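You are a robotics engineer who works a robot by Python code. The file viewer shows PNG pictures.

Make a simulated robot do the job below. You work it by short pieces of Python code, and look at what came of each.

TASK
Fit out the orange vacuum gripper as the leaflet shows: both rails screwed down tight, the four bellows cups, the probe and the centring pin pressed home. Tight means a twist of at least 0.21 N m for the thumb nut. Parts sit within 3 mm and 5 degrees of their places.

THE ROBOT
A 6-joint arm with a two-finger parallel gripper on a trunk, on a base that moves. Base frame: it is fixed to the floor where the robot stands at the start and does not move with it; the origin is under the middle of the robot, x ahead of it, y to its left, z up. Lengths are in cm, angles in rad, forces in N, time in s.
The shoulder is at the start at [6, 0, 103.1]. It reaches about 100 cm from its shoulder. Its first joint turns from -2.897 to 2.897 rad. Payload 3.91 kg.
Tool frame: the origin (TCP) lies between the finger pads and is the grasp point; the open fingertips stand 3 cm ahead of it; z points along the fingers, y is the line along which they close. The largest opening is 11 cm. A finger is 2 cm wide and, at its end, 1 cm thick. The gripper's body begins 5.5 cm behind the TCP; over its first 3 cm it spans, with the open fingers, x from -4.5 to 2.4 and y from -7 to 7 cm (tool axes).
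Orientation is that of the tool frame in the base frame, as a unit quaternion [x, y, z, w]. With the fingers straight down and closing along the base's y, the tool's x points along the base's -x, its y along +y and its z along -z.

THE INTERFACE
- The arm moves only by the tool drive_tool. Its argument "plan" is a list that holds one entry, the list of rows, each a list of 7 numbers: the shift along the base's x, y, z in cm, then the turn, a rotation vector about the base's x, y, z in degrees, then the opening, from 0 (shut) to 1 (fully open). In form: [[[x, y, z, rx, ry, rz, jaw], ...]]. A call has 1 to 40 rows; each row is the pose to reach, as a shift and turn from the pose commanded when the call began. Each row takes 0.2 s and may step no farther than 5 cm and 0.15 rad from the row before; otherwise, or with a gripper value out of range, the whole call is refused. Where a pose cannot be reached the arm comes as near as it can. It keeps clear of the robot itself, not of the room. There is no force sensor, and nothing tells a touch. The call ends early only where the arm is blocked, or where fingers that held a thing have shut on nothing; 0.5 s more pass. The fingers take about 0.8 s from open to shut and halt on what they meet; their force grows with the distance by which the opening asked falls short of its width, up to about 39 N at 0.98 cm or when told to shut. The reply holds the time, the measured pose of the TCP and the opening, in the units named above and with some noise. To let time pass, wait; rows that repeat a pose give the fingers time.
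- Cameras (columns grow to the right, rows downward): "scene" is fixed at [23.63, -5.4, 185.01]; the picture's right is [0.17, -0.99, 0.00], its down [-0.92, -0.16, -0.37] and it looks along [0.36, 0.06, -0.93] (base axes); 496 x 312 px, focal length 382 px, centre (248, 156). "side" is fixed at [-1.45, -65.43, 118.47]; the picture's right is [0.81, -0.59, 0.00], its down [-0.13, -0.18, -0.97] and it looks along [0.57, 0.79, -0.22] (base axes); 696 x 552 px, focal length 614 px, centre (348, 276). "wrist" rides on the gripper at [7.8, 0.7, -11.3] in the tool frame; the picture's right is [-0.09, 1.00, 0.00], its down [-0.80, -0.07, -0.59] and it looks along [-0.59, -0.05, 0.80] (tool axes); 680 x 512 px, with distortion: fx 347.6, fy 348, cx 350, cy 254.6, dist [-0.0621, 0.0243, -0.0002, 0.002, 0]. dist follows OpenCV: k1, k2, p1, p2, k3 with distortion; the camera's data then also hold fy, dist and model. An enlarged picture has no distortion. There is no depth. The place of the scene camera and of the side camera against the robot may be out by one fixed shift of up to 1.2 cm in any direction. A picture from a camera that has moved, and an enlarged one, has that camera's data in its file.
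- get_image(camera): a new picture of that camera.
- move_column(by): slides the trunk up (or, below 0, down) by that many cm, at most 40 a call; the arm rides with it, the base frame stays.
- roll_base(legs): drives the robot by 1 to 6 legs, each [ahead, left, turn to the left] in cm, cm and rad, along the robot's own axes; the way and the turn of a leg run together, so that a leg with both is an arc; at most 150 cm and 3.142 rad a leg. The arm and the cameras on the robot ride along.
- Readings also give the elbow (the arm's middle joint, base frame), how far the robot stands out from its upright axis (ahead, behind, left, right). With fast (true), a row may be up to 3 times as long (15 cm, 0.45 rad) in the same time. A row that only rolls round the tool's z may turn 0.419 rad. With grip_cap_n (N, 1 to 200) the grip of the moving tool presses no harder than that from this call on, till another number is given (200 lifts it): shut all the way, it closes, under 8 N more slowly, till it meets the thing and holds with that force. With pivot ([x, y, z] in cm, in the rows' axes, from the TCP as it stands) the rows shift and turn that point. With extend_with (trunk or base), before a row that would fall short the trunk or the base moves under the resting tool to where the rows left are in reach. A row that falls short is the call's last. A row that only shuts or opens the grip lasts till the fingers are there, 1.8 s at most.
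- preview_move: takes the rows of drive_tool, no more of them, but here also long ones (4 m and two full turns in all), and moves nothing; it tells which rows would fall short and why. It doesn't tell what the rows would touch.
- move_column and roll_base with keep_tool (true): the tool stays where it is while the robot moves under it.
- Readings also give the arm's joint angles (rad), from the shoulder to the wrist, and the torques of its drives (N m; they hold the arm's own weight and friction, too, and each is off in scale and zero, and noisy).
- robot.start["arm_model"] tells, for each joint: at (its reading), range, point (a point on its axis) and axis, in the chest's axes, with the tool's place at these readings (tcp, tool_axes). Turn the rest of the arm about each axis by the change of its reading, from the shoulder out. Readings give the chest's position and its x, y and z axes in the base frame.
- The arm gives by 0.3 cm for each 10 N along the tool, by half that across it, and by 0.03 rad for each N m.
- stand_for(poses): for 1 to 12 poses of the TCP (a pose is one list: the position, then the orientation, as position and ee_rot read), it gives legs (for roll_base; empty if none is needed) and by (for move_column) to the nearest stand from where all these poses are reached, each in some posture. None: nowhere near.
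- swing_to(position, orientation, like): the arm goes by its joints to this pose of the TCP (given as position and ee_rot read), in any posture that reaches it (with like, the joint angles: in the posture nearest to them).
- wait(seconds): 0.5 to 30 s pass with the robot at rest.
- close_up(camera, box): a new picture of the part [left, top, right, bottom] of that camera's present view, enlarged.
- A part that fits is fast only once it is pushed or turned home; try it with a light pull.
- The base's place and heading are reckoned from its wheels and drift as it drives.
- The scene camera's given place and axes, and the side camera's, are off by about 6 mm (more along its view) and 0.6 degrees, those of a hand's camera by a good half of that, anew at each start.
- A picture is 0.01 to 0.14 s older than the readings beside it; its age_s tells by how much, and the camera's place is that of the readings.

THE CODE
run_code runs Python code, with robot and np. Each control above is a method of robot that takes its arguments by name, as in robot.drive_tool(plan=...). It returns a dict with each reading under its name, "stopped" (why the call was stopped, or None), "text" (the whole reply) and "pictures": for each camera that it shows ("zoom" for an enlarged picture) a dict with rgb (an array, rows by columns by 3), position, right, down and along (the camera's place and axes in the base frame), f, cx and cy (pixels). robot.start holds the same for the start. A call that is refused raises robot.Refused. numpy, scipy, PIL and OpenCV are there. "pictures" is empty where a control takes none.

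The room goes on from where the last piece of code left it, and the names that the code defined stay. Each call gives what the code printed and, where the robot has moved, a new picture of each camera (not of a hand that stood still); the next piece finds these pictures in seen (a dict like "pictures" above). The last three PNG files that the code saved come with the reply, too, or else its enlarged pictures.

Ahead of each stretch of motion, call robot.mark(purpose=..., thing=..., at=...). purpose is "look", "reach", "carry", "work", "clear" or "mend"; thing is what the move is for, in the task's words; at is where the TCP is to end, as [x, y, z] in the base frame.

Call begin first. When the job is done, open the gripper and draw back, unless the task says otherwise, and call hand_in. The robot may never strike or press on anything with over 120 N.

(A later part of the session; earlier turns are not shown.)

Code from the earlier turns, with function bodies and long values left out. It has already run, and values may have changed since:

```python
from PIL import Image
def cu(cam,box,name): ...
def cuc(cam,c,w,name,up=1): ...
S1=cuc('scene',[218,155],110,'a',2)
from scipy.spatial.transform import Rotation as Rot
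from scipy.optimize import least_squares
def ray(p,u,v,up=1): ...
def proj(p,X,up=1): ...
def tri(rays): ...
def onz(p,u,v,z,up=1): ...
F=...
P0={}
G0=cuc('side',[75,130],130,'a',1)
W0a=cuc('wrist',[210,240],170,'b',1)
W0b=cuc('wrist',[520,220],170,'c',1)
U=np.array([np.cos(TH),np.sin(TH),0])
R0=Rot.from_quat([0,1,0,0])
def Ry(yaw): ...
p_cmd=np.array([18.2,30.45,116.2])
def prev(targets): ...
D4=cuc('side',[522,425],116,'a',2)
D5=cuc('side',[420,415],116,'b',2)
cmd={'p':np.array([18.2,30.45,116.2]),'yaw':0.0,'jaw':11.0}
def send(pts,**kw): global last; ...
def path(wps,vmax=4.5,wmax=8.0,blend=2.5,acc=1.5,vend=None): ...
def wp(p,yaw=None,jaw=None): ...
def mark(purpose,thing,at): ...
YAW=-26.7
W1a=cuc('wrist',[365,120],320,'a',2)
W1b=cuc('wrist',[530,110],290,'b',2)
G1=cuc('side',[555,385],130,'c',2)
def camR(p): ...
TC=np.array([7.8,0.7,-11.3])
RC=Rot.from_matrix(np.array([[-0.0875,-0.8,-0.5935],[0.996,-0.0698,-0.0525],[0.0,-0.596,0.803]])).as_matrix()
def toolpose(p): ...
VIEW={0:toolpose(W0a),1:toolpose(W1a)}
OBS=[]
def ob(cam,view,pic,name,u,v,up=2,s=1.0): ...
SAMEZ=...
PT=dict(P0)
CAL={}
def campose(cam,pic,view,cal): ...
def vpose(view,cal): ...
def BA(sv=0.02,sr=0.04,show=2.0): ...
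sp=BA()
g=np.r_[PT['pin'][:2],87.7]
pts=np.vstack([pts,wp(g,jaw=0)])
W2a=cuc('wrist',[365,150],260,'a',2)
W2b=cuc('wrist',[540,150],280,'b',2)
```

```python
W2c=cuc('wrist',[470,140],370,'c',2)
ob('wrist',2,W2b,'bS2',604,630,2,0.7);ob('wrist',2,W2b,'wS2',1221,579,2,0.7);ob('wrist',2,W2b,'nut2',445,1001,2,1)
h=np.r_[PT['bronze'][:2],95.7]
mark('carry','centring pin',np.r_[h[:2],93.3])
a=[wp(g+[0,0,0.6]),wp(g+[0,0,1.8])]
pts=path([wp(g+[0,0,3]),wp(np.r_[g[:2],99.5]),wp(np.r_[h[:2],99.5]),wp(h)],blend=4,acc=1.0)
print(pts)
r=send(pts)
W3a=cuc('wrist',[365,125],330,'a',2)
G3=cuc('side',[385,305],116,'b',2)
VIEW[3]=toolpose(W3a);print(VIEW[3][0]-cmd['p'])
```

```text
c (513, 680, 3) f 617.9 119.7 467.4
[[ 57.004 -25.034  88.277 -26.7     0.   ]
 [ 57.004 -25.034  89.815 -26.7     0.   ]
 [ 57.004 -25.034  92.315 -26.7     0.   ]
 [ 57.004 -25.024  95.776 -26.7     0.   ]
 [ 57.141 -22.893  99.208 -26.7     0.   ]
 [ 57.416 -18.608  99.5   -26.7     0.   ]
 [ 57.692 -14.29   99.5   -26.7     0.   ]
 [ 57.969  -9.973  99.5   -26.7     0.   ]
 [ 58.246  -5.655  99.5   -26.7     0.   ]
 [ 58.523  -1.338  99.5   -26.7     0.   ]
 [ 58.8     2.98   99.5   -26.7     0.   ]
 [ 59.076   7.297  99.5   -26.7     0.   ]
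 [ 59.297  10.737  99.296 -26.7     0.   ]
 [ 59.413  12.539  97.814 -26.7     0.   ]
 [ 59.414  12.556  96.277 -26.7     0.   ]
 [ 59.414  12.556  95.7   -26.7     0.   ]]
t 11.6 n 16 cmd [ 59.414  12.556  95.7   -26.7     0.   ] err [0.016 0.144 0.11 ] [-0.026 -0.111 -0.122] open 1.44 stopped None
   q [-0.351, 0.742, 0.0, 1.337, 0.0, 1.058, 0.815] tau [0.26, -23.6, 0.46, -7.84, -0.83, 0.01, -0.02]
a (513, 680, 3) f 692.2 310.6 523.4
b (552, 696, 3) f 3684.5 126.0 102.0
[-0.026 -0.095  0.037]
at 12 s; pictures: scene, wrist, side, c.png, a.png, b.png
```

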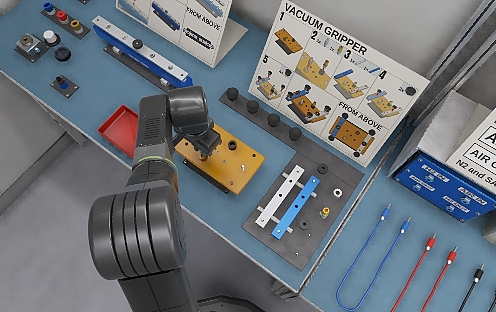

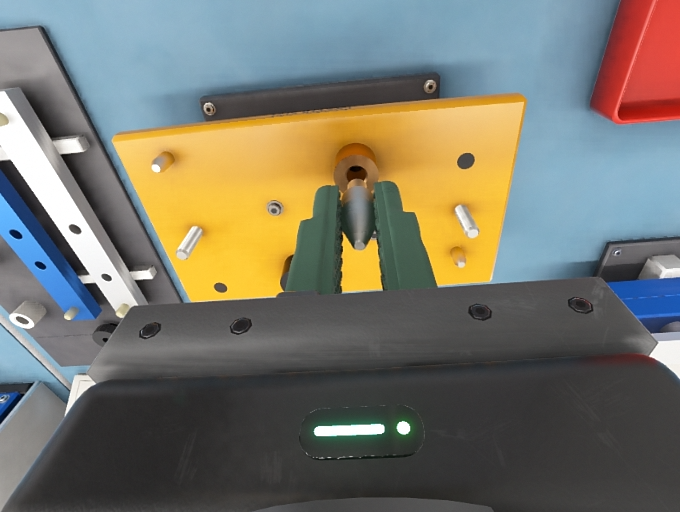

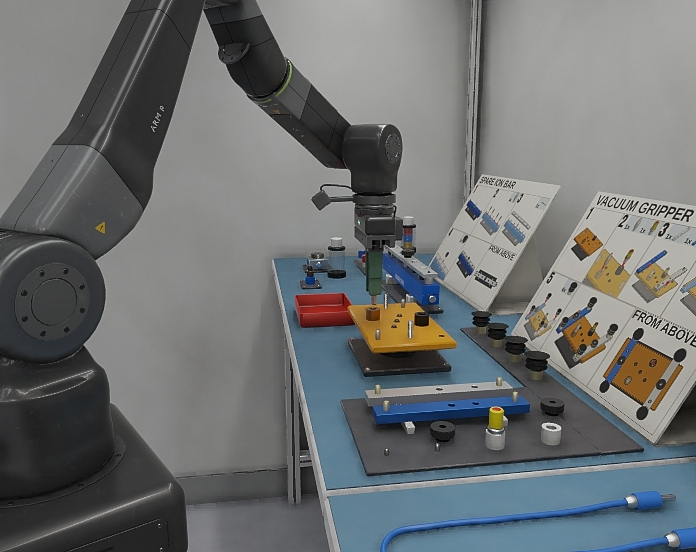

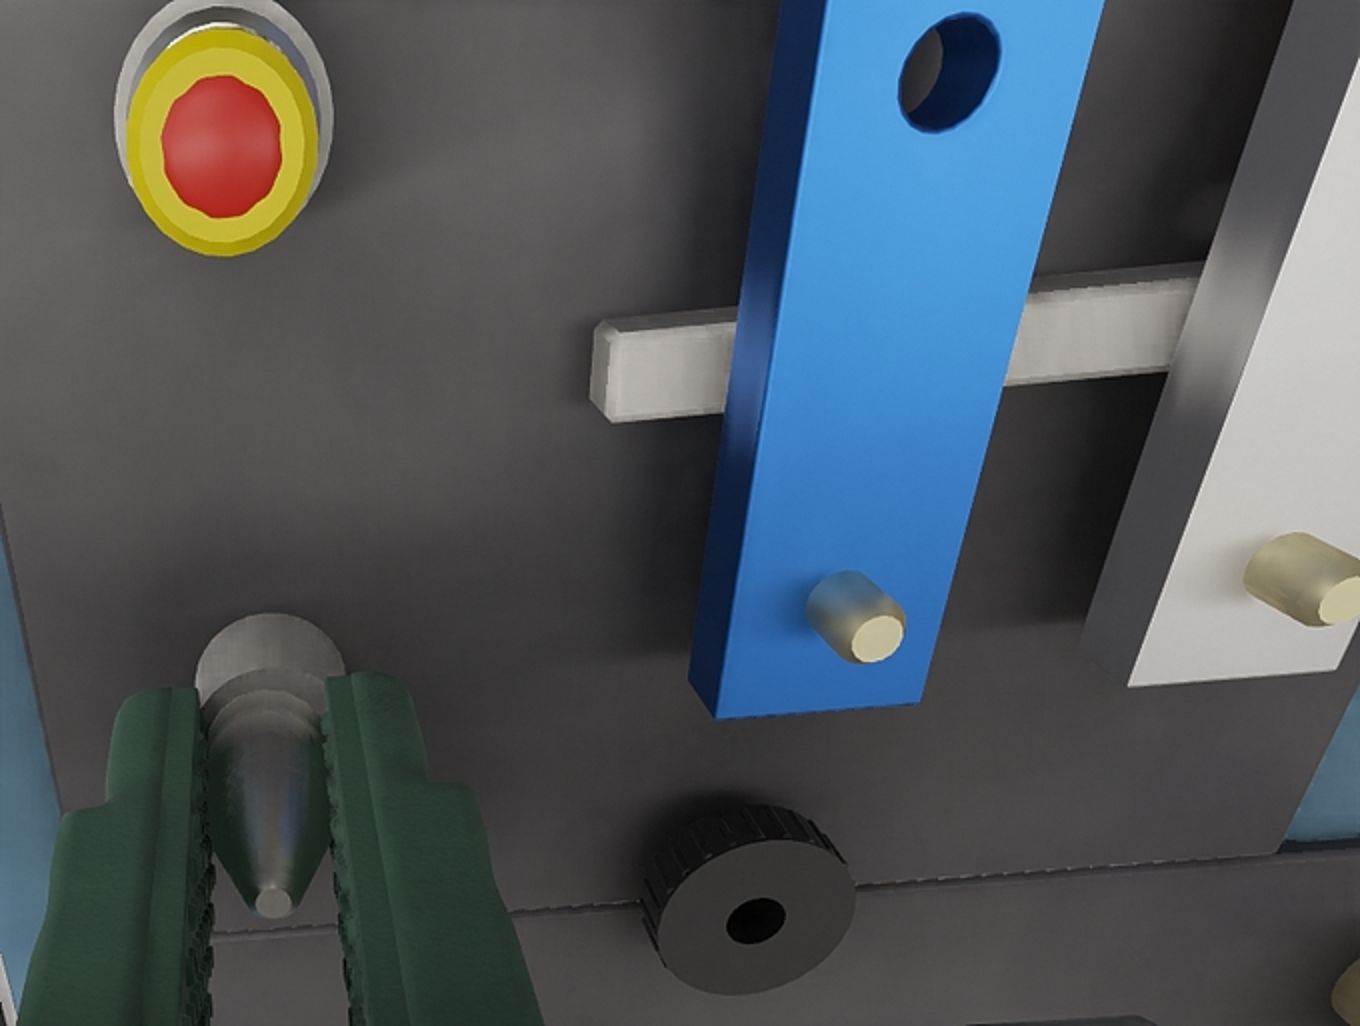

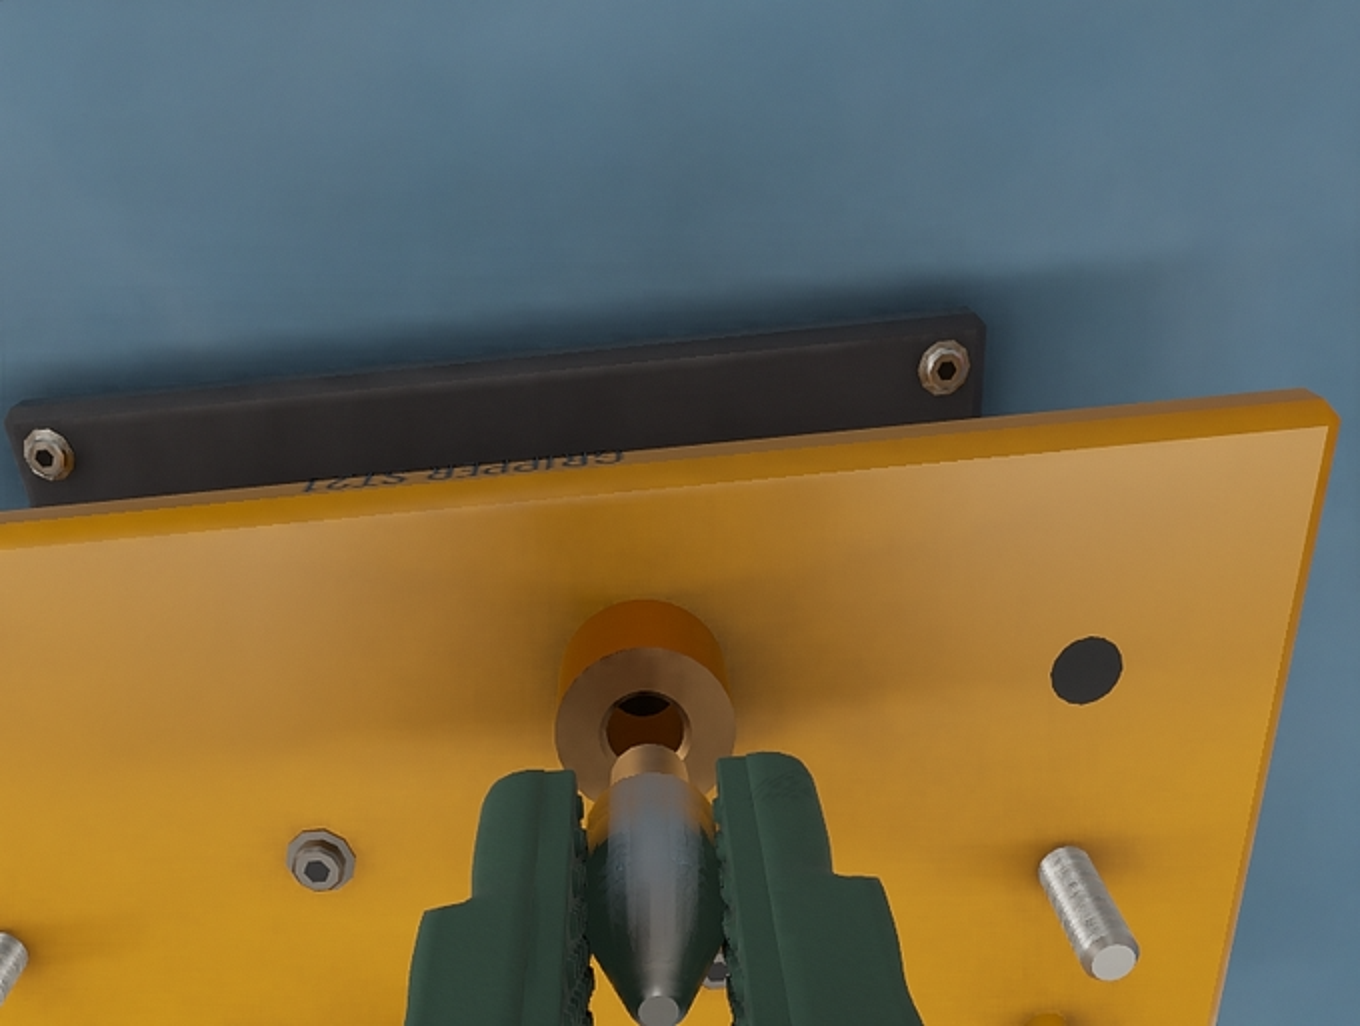

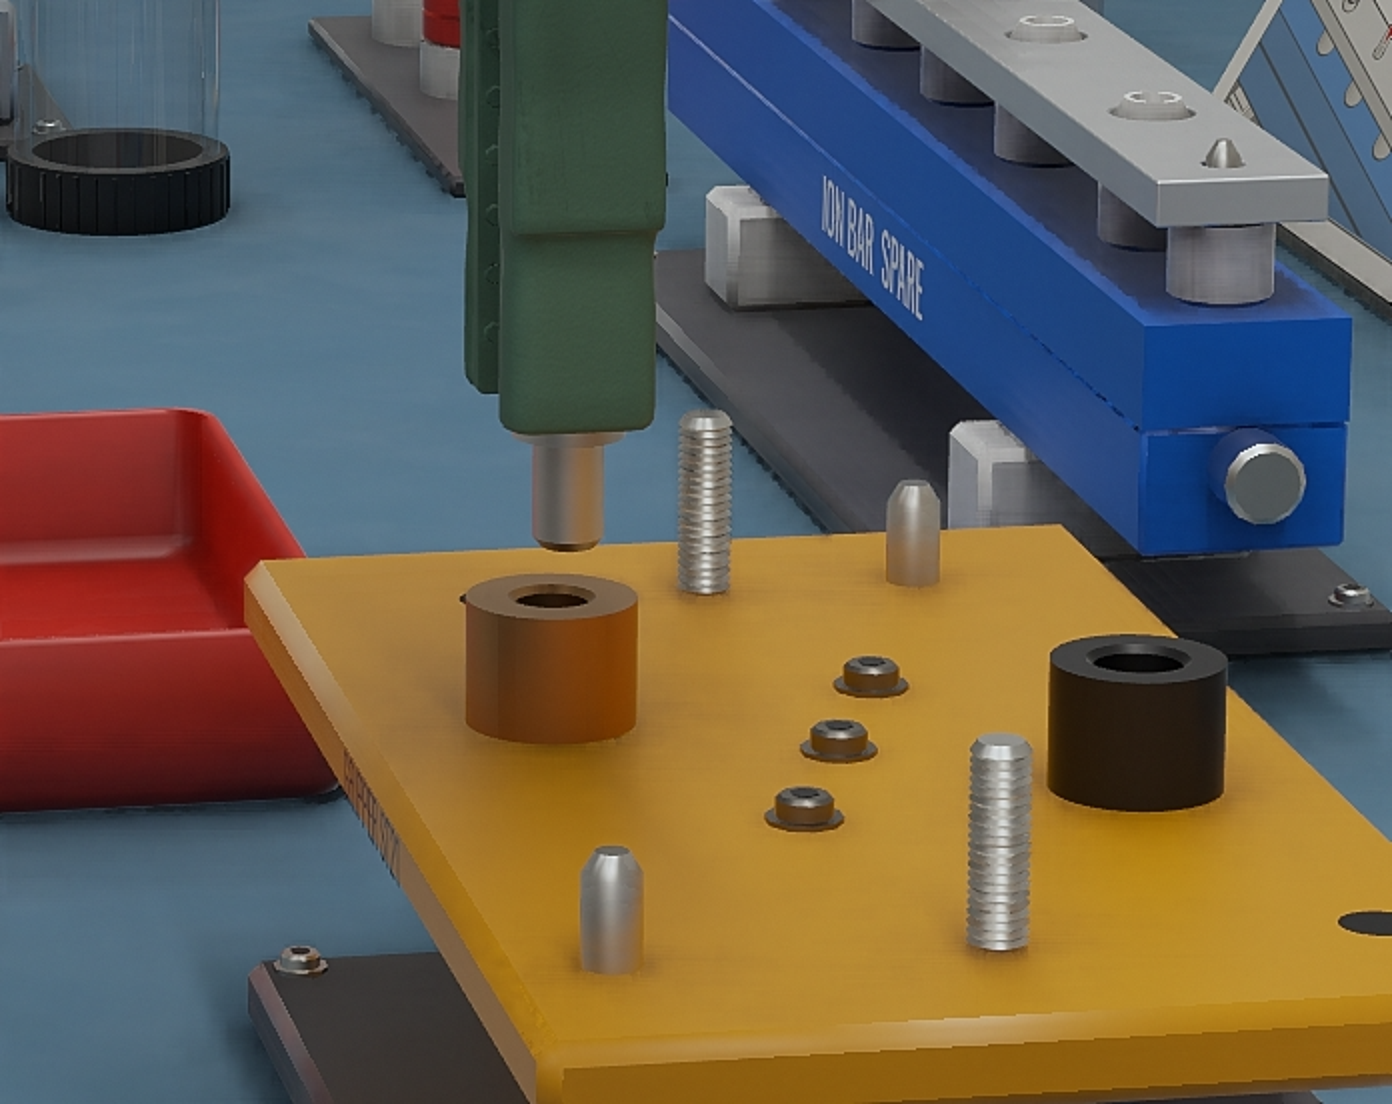

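```python
W3b=cuc('wrist',[200,215],240,'a',2)
W3c=cuc('wrist',[410,205],190,'b',2)
W3d=cuc('wrist',[100,250],220,'c',2)
for k,u,v in [('probe',222,146),('bH1',949,73),('bS2',877,638),('nut2',755,921)]: ob('wrist',2,W2c,k,u,v,2,0.7)
```

```text
a (513, 680, 3) f 941.8 761.5 367.8
b (513, 680, 3) f 1227.2 124.8 434.4
c (513, 680, 3) f 1004.1 1059.4 270.2
at 12 s; pictures: a.png, b.png, c.png
```

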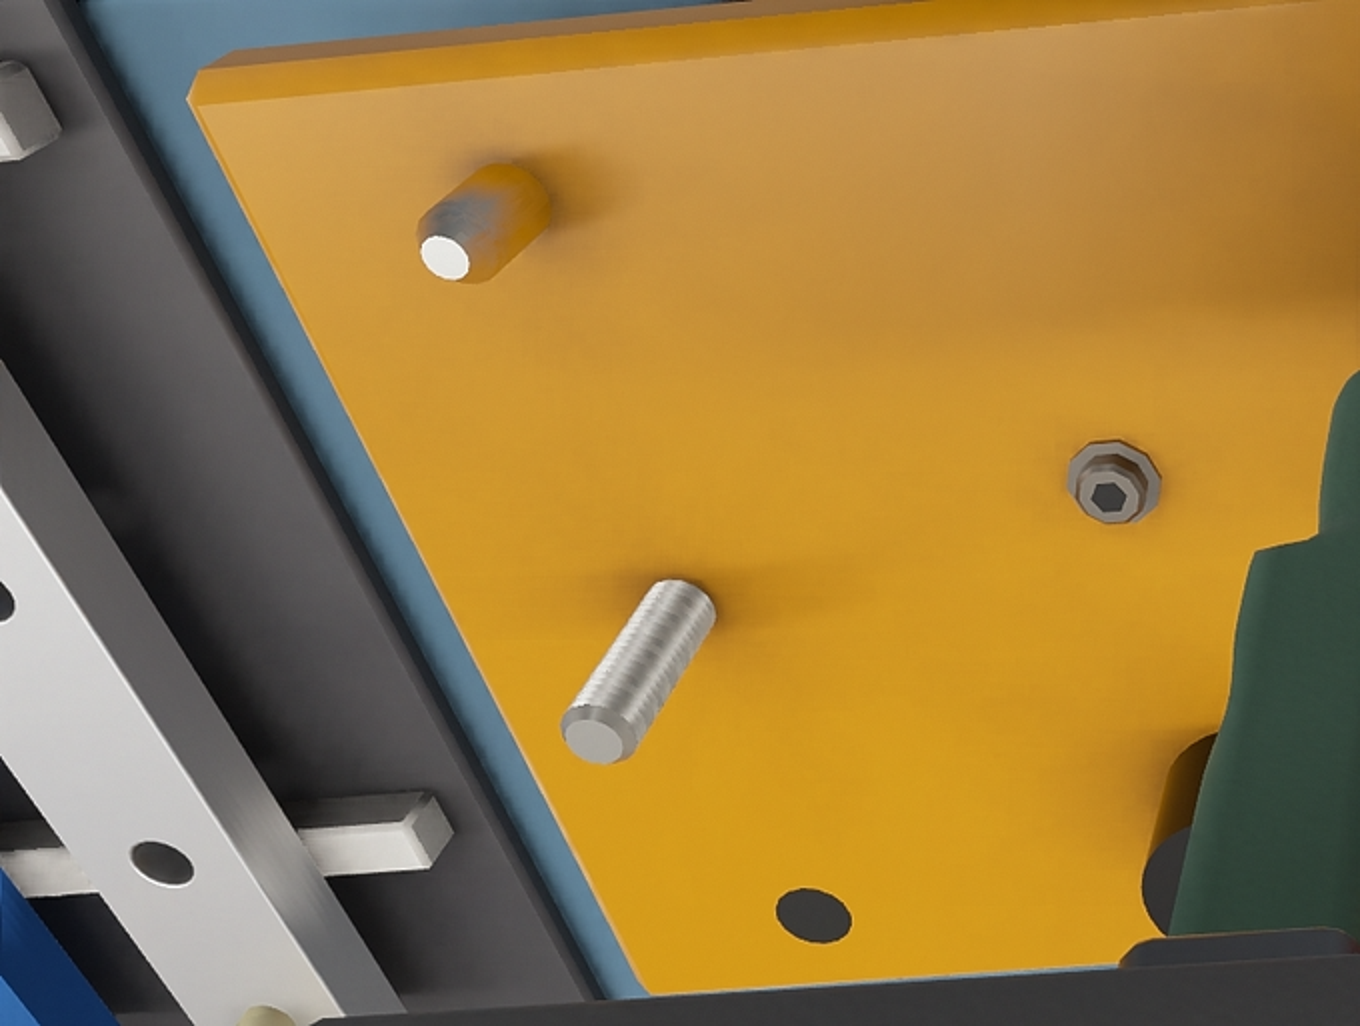

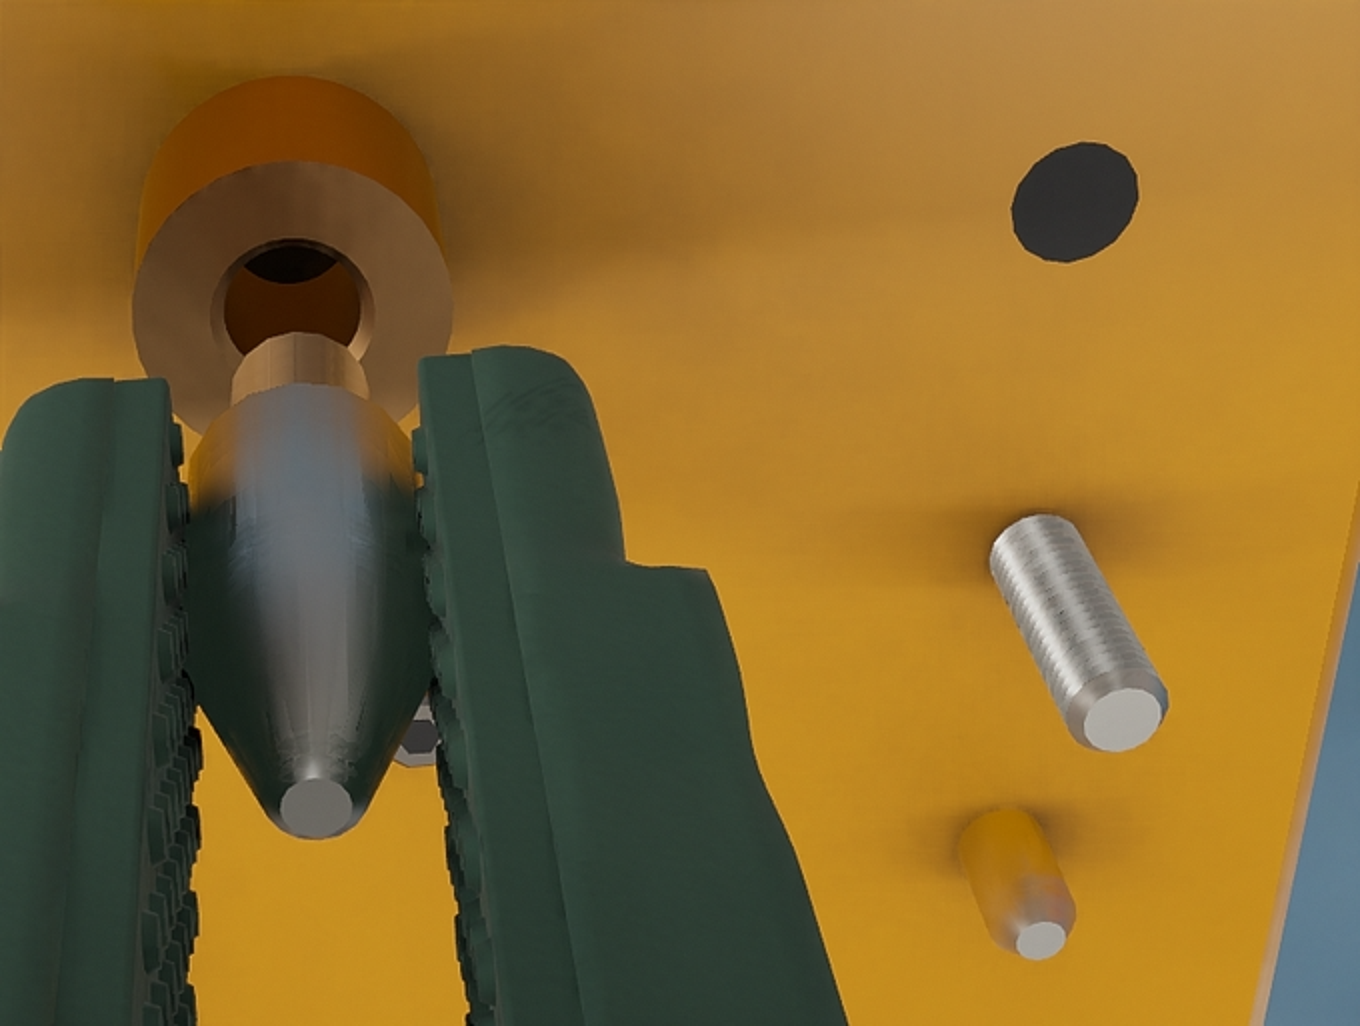

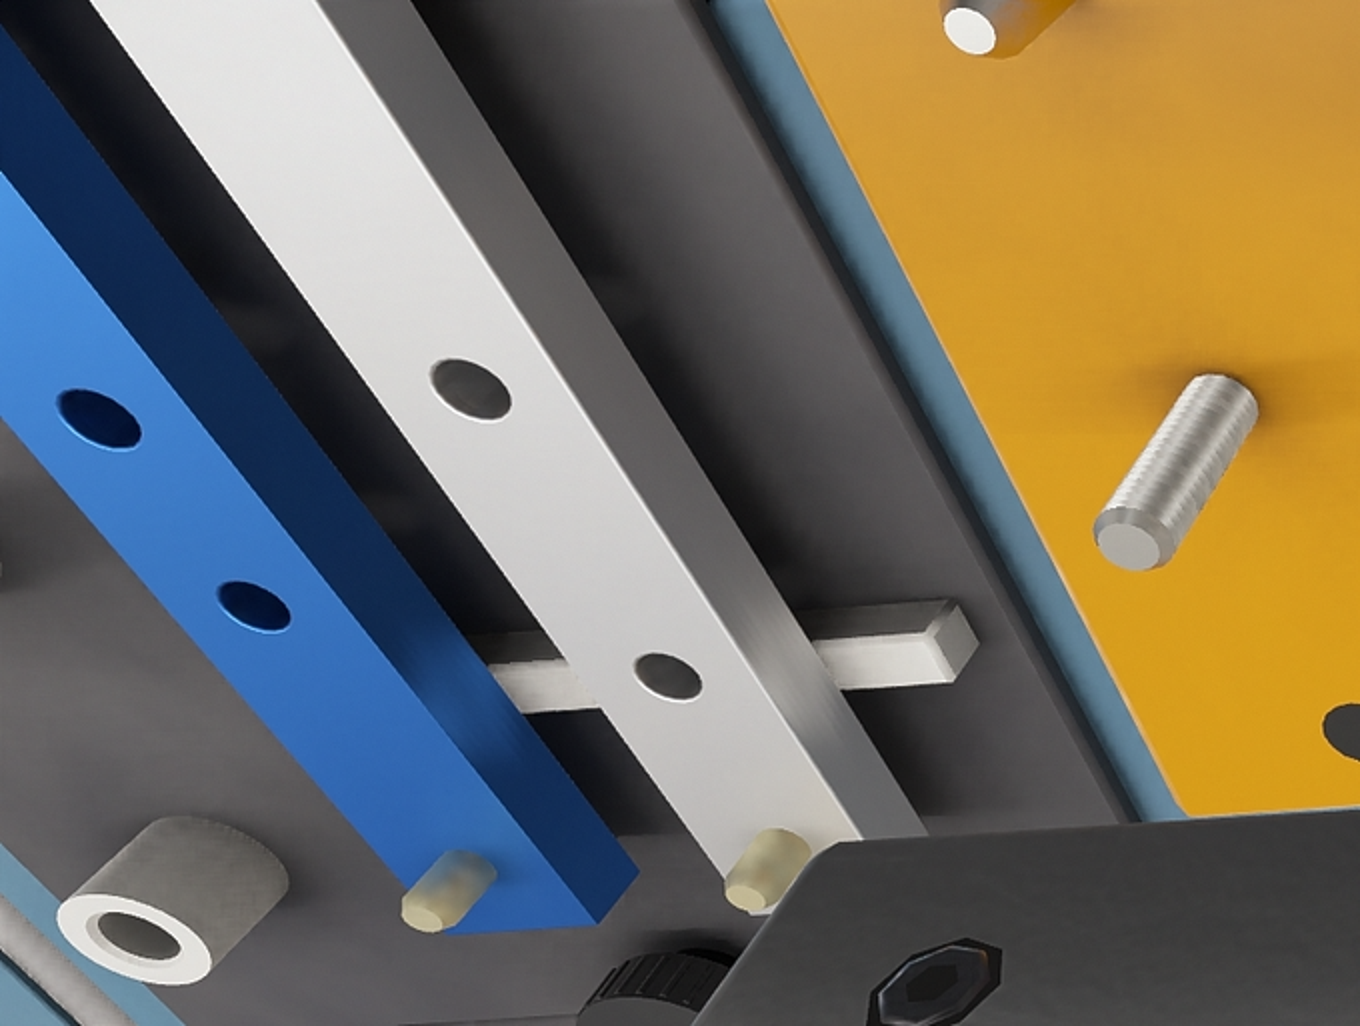

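```python
PT['dotL']=onz(S1,213,212,88.2,2); ob('scene',None,S1,'dotL',213,212,2,0.7); SAMEZ.append(('dotL','dotR'))
for k,u,v in [('dowR',445,258),('studR',594,742),('dotR',814,915),('sc3',1109,497),('wH1',162,863)]: ob('wrist',3,W3b,k,u,v,2,0.7)
for k,u,v in [('bronze',293,316),('dotL',1075,202),('studL',1122,719),('dowL',1041,941)]: ob('wrist',3,W3c,k,u,v,2,0.9)
for k,u,v in [('wH0',471,390),('wH1',668,677),('bH0',99,420),('bH1',254,607),('bS2',423,919),('wS2',746,897)]: ob('wrist',3,W3d,k,u,v,2,0.9)
for k,u,v in [('bronze',552,596),('studL',705,414),('dowL',914,483),('black',1139,659),('studR',1001,739),('dowR',612,850)]: ob('side',None,G3,k,u,v,2,0.7)
ob('wrist',3,W3c,('f',1,-1,1.44),166,378,2,1.5);ob('wrist',3,W3c,('f',1,1,1.44),420,357,2,1.5)
ob('side',3,G3,('f',1,1,1.44),479,394,2,2)
sp=BA(sv=0.08,sr=0.15)
for k in PT: print(k,PT[k],sp[k])
def cpic(cam,pic,view=None):
    q={k:pic[k] for k in('f','cx','cy','rgb')}
    if cam=='wrist' and view is None:
        p,R=toolpose(pic);e=CAL['wrist'];o,R=p+R@(TC+e[:3]),R@RC@Rot.from_rotvec(e[3:],degrees=True).as_matrix()
    else: o,R=campose(cam,pic,view,CAL)
    q.update(position=o,right=R[:,0],down=R[:,1],along=R[:,2]);return q
p,R=vpose(3,CAL);print('tool',p,(Rot.from_matrix(R)*Ry(YAW).inv()).as_rotvec(degrees=True))
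X,e=tri([ray(cpic('side',G3),568,535,2),ray(cpic('wrist',W3c,3),300,394,2)]);print('stem',X,e,R.T@(X-p))
print('bush in tool',R.T@(PT['bronze']-p))
o,d=ray(cpic('wrist',W3c,3),316,808,2);o=R.T@(o-p);d=R.T@d;print('pin top in tool',o+d*(-0.2-o[2])/d[2])
p2,R2=vpose(2,CAL);o,d=ray(cpic('wrist',W2c,2),274,902,2);o=R2.T@(o-p2);d=R2.T@d;print('pin top in tool v2',o+d*(-0.2-o[2])/d[2],R2.T@(PT['pin']-p2))
```

```text
scene [-0.023  0.065 -0.331  0.379  0.307 -0.093] +- [0.377 0.399 0.236 0.229 0.214 0.102]
side [-0.29  -0.28  -0.761  0.319 -0.358  0.054] +- [0.182 0.128 0.116 0.054 0.11  0.059]
wrist [-0.017 -0.442 -0.093 -0.272  0.27  -0.128] +- [0.044 0.039 0.062 0.147 0.13  0.09 ]
fing [ 0.076  0.088 -0.   ] +- [0.01  0.011 0.049]
('v', 0) [ 0.005 -0.001 -0.01  -0.02   0.002 -0.026] +- 
('v', 1) [ 0.018  0.016  0.052  0.005 -0.003  0.025] +- 
('v', 2) [-0.094 -0.027 -0.046 -0.011  0.061  0.088] +- 
('v', 3) [ 0.066  0.015  0.015 -0.039 -0.104  0.043] +- 
rms 0.29514232329257184
studL [65.376 16.54  90.912] [0.077 0.065 0.072]
dowL [68.247 15.117 89.725] [0.08  0.064 0.072]
bronze [59.367 12.508 90.018] [0.065 0.061 0.073]
black [63.848  5.349 90.016] [0.071 0.063 0.073]
studR [57.832  1.328 90.913] [0.056 0.054 0.071]
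dowR [53.363  3.56  89.725] [0.054 0.057 0.072]
sc1 [63.996 11.064 88.621] [0.081 0.074 0.079]
sc2 [61.597  8.931 88.603] [0.074 0.07  0.078]
sc3 [59.202  6.785 88.608] [0.061 0.057 0.074]
dotR [62.308 -0.889 88.227] [0.06  0.053 0.074]
wS1 [45.87  -5.914 85.824] [0.056 0.066 0.074]
wH0 [53.488 -9.696 84.714] [0.055 0.054 0.074]
wH1 [ 57.953 -11.922  84.714] [0.057 0.052 0.075]
wS2 [ 61.086 -13.473  85.824] [0.061 0.052 0.075]
bS1 [ 43.565 -10.549  85.824] [0.057 0.066 0.075]
bH0 [ 51.182 -14.33   84.715] [0.057 0.056 0.075]
bH1 [ 54.05  -15.755  84.714] [0.056 0.052 0.075]
bS2 [ 58.792 -18.098  85.824] [0.059 0.051 0.075]
nut1 [ 46.967 -17.093  84.109] [0.066 0.066 0.08 ]
nut2 [ 63.541 -20.398  84.11 ] [0.072 0.054 0.081]
probe [ 50.77  -21.921  87.128] [0.057 0.054 0.076]
pin [ 57.032 -25.019  88.004] [0.062 0.055 0.077]
peg [ 44.475 -18.812  83.319] [0.069 0.07  0.083]
cup1 [81.981  8.841 86.114] [0.129 0.102 0.084]
cup2 [78.65   2.135 86.114] [0.117 0.092 0.084]
cup3 [75.321 -4.579 86.114] [0.108 0.085 0.084]
cup4 [ 71.989 -11.3    86.114] [0.101 0.079 0.083]
dotL [62.519 17.962 88.226] [0.075 0.067 0.075]
tool [59.454 12.475 95.751] [ 0.071 -0.06  -0.056]
stem [59.575 12.424 90.875] [np.float64(0.004514716147355912), np.float64(0.004514716147347882)] [-0.129  0.002  4.876]
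bush in tool [ 0.095 -0.019  5.734]
pin top in tool [-0.187 -0.007 -0.2  ]
pin top in tool v2 [-0.158  0.008 -0.2  ] [-0.093  0.103 -0.28 ]
at 12 s; pictures: none, as the robot has not moved
```

```python
xy=cmd['p'][:2]+(PT['bronze']-X)[:2]
mark('work','centring pin',np.r_[xy,93.3])
r=send([wp(np.r_[xy,z]) for z in (95.45,95.15,94.85,94.5,94.1,93.7,93.3,93.0,92.7)])
W4=cuc('wrist',[410,205],190,'a',1)
G4=cuc('side',[385,305],116,'b',2)
print(toolpose(W4)[0],toolpose(W4)[0]-cmd['p'])
```

```text
t 13.6 n 9 cmd [ 59.205  12.639  92.7   -26.7     0.   ] err [0.065 0.081 0.67 ] [ 0.255 -0.414  0.101] open 1.44 stopped None
   q [-0.353, 0.773, 0.0, 1.363, 0.002, 0.997, 0.815] tau [0.34, -13.93, 0.45, -2.71, -0.27, 0.07, 0.08]
a (513, 680, 3) f 1227.2 124.8 434.4
b (552, 696, 3) f 3684.5 126.0 102.0
[59.148 12.577 93.431] [-0.057 -0.062  0.731]
at 14 s; pictures: scene, wrist, side, a.png, b.png
```

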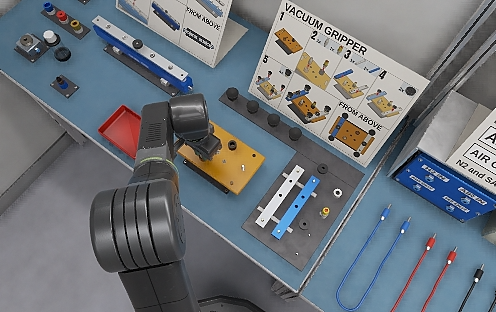

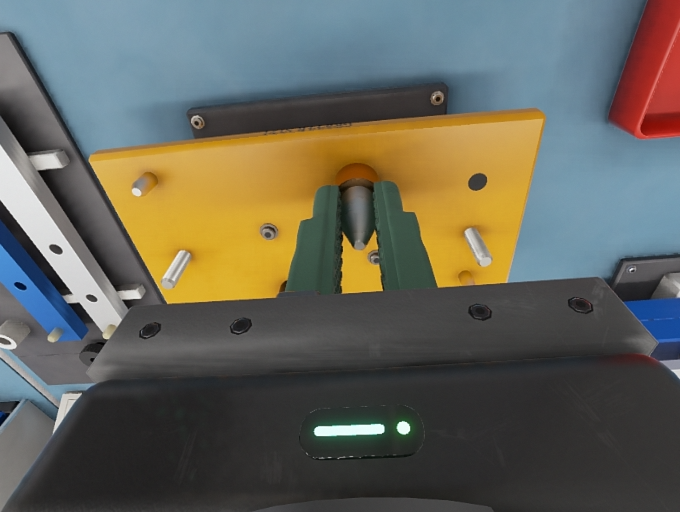

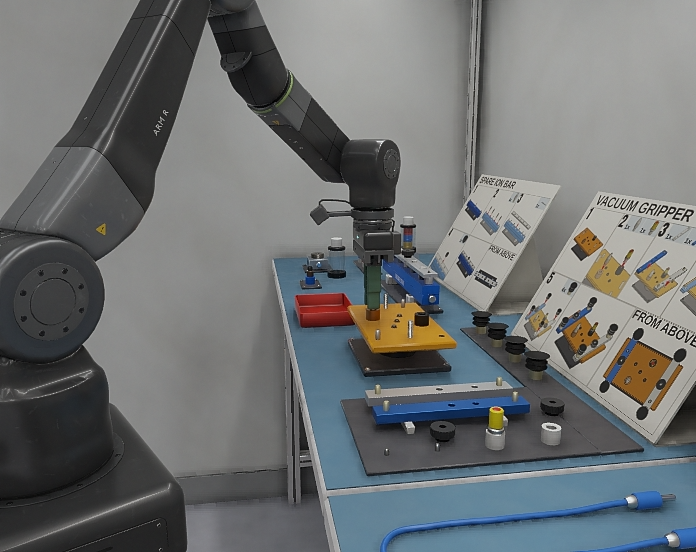

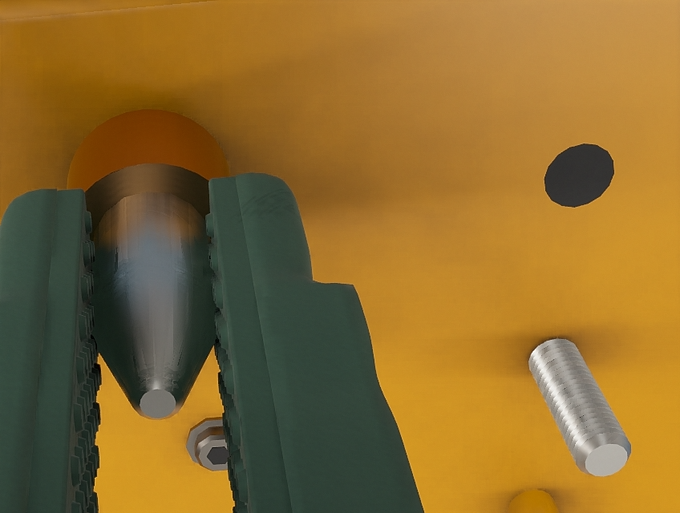

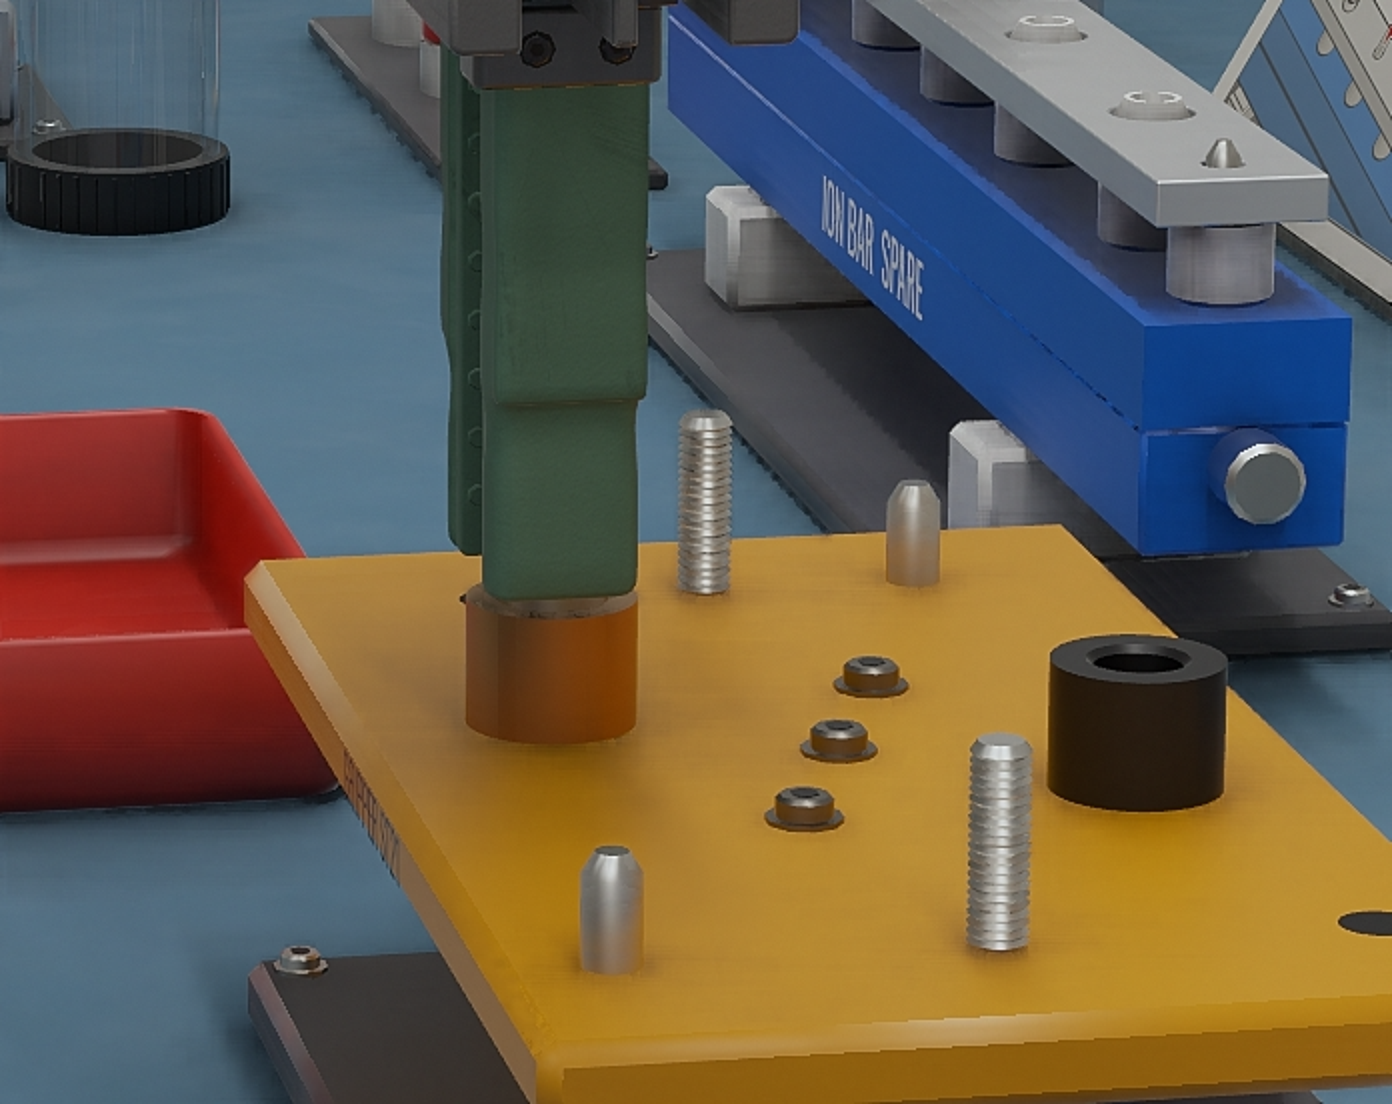

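```python
def tp():
    p=robot.get_image(camera='wrist')['pictures']['wrist'];t=toolpose(p);print('   tool',t[0],'d',t[0]-cmd['p'],(Rot.from_matrix(t[1])*Ry(cmd['yaw']).inv()).as_rotvec(degrees=True));return t
r=send([wp(np.r_[xy,z]) for z in (92.5,92.3)]);tp()
r=send([wp(np.r_[xy,z]) for z in (92.9,93.4,93.65)]);tp()
W4=cuc('wrist',[410,205],190,'a',1)
G4b=cuc('side',[385,305],116,None)
def crop2(ps,box,name,up=4):
    ims=[Image.fromarray(p['rgb'][box[1]:box[3],box[0]:box[2]]).resize(((box[2]-box[0])*up,(box[3]-box[1])*up),Image.BICUBIC) for p in ps]
    Image.fromarray(np.hstack([np.array(i) for i in ims])).save(name+'.png')
crop2([G4,G4b],[200,220,350,390],'b')
```

```text
t 14.2 n 2 cmd [ 59.205  12.639  92.3   -26.7     0.   ] err [0.055 0.091 1.07 ] [ 0.117 -0.499  0.101] open 1.44 stopped None
   q [-0.353, 0.775, 0.0, 1.361, 0.0, 0.997, 0.817] tau [0.46, -9.26, 0.38, -0.63, 0.17, -0.04, 0.06]
   tool [59.142 12.579 93.432] d [-0.063 -0.06   1.132] [ 0.178 -0.386  0.034]
t 15.1 n 3 cmd [ 59.205  12.639  93.65  -26.7     0.   ] err [ 0.075  0.081 -0.28 ] [ 0.281 -0.302 -0.122] open 1.44 stopped None
   q [-0.353, 0.77, 0.0, 1.365, 0.002, 1.0, 0.817] tau [0.32, -26.66, 0.32, -7.29, -1.14, 0.69, 0.03]
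   tool [59.25  12.621 93.347] d [ 0.045 -0.018 -0.303] [ 0.225 -0.112  0.061]
a (513, 680, 3) f 1227.2 124.8 434.4
None (552, 696, 3) f 3684.5 126.0 102.0
at 15 s; pictures: scene, wrist, side, a.png, b.png
```

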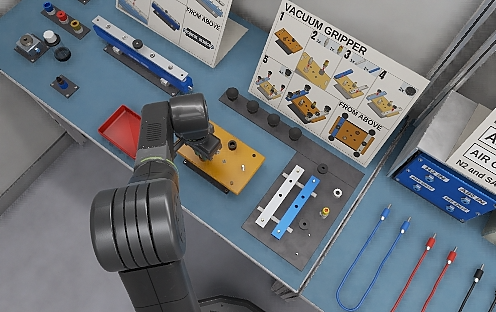

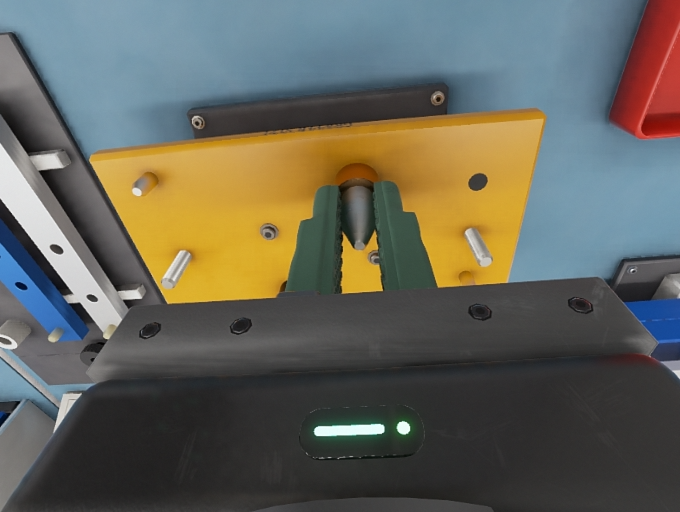

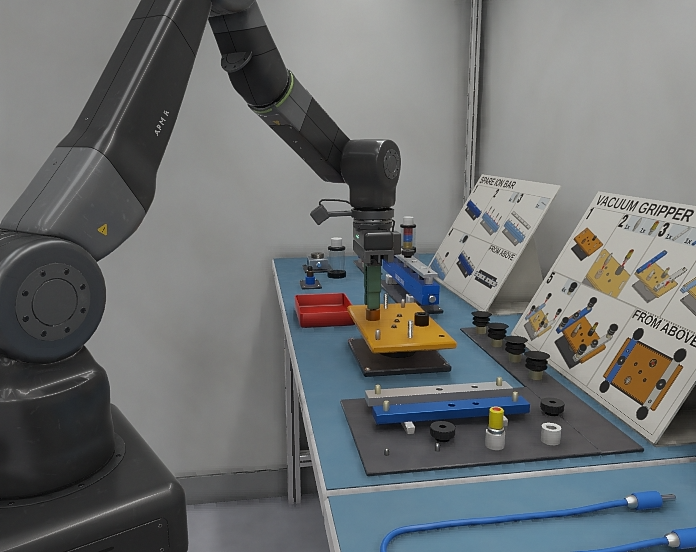

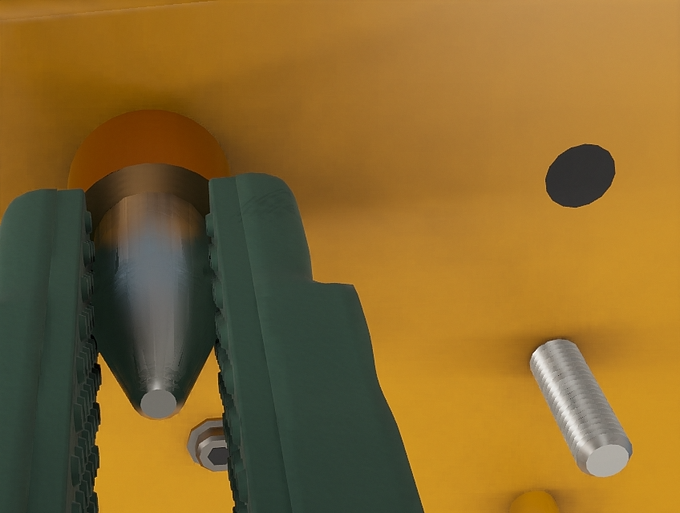

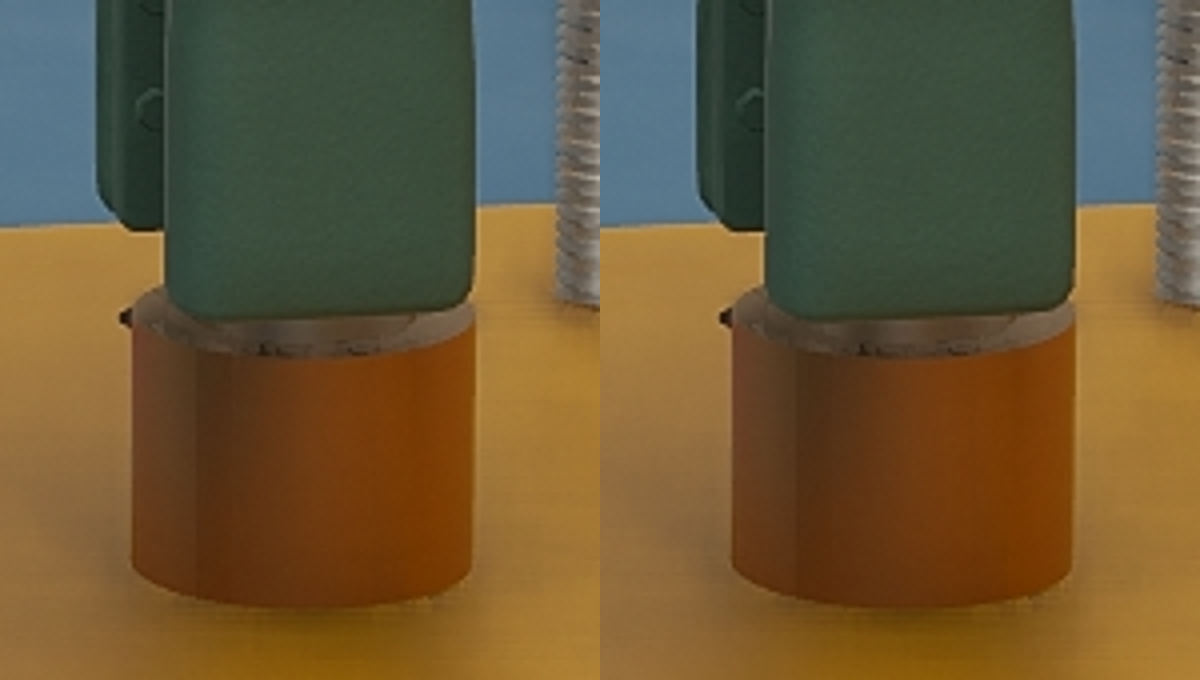

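```python
mark('clear','centring pin',np.r_[xy,99.5])
g=np.r_[(PT['probe']+0.08*U)[:2],88.15]
r=send([wp(np.r_[xy,93.55],jaw=2.4),wp(np.r_[xy,93.55],jaw=3.6)][1:])
mark('reach','probe',g)
pts=path([wp(np.r_[xy,100.5],jaw=3.6),wp(np.r_[g[:2],98.5]),wp(g+[0,0,3],jaw=3.6),wp(g,jaw=3.0)],blend=3.5,acc=1.2)
print(pts)
r=send(np.vstack([pts,wp(g,jaw=0)]))
W5a=cuc('wrist',[470,140],370,'a',2)
G5=cuc('side',[495,410],116,'b',1)
G5b=cuc('side',[385,305],116,'c',1)
VIEW[5]=toolpose(W5a);print(VIEW[5][0]-cmd['p'])
```

```text
t 16.2 n 1 cmd [ 59.205  12.639  93.55  -26.7     3.6  ] err [-0.125 -0.209 -0.15 ] [0.079 0.335 0.101] open 3.68 stopped None
   q [-0.351, 0.77, 0.0, 1.361, 0.003, 1.014, 0.813] tau [-0.35, -23.6, 0.12, -7.46, -0.74, 0.01, 0.01]
[[ 59.205  12.639  94.251 -26.7     3.6  ]
 [ 59.205  12.639  96.121 -26.7     3.6  ]
 [ 59.094  12.179  99.08  -26.7     3.6  ]
 [ 58.203   8.496 100.26  -26.7     3.6  ]
 [ 57.175   4.243 100.015 -26.7     3.6  ]
 [ 56.147  -0.01   99.769 -26.7     3.6  ]
 [ 55.119  -4.263  99.523 -26.7     3.6  ]
 [ 54.091  -8.516  99.277 -26.7     3.6  ]
 [ 53.063 -12.769  99.031 -26.7     3.6  ]
 [ 52.034 -17.022  98.785 -26.7     3.6  ]
 [ 51.061 -21.048  97.732 -26.7     3.6  ]
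 [ 50.841 -21.957  93.759 -26.7     3.595]
 [ 50.841 -21.957  90.721 -26.7     3.452]
 [ 50.841 -21.957  88.851 -26.7     3.14 ]
 [ 50.841 -21.957  88.15  -26.7     3.   ]]
t 20.3 n 16 cmd [ 50.841 -21.957  88.15  -26.7     0.   ] err [-0.031  0.007 -0.06 ] [ 0.446 -0.106  0.101] open 1.43 stopped None
   q [0.328, 0.785, 0.0, 1.545, 0.009, 0.812, 0.131] tau [0.51, -22.18, 0.4, -5.88, -0.91, 0.08, 0.01]
a (513, 680, 3) f 617.9 119.7 467.4
b (552, 696, 3) f 3684.5 -534.0 -528.0
c (552, 696, 3) f 3684.5 126.0 102.0
[ 0.007 -0.125 -0.008]
at 20 s; pictures: scene, wrist, side, a.png, b.png, c.png
```

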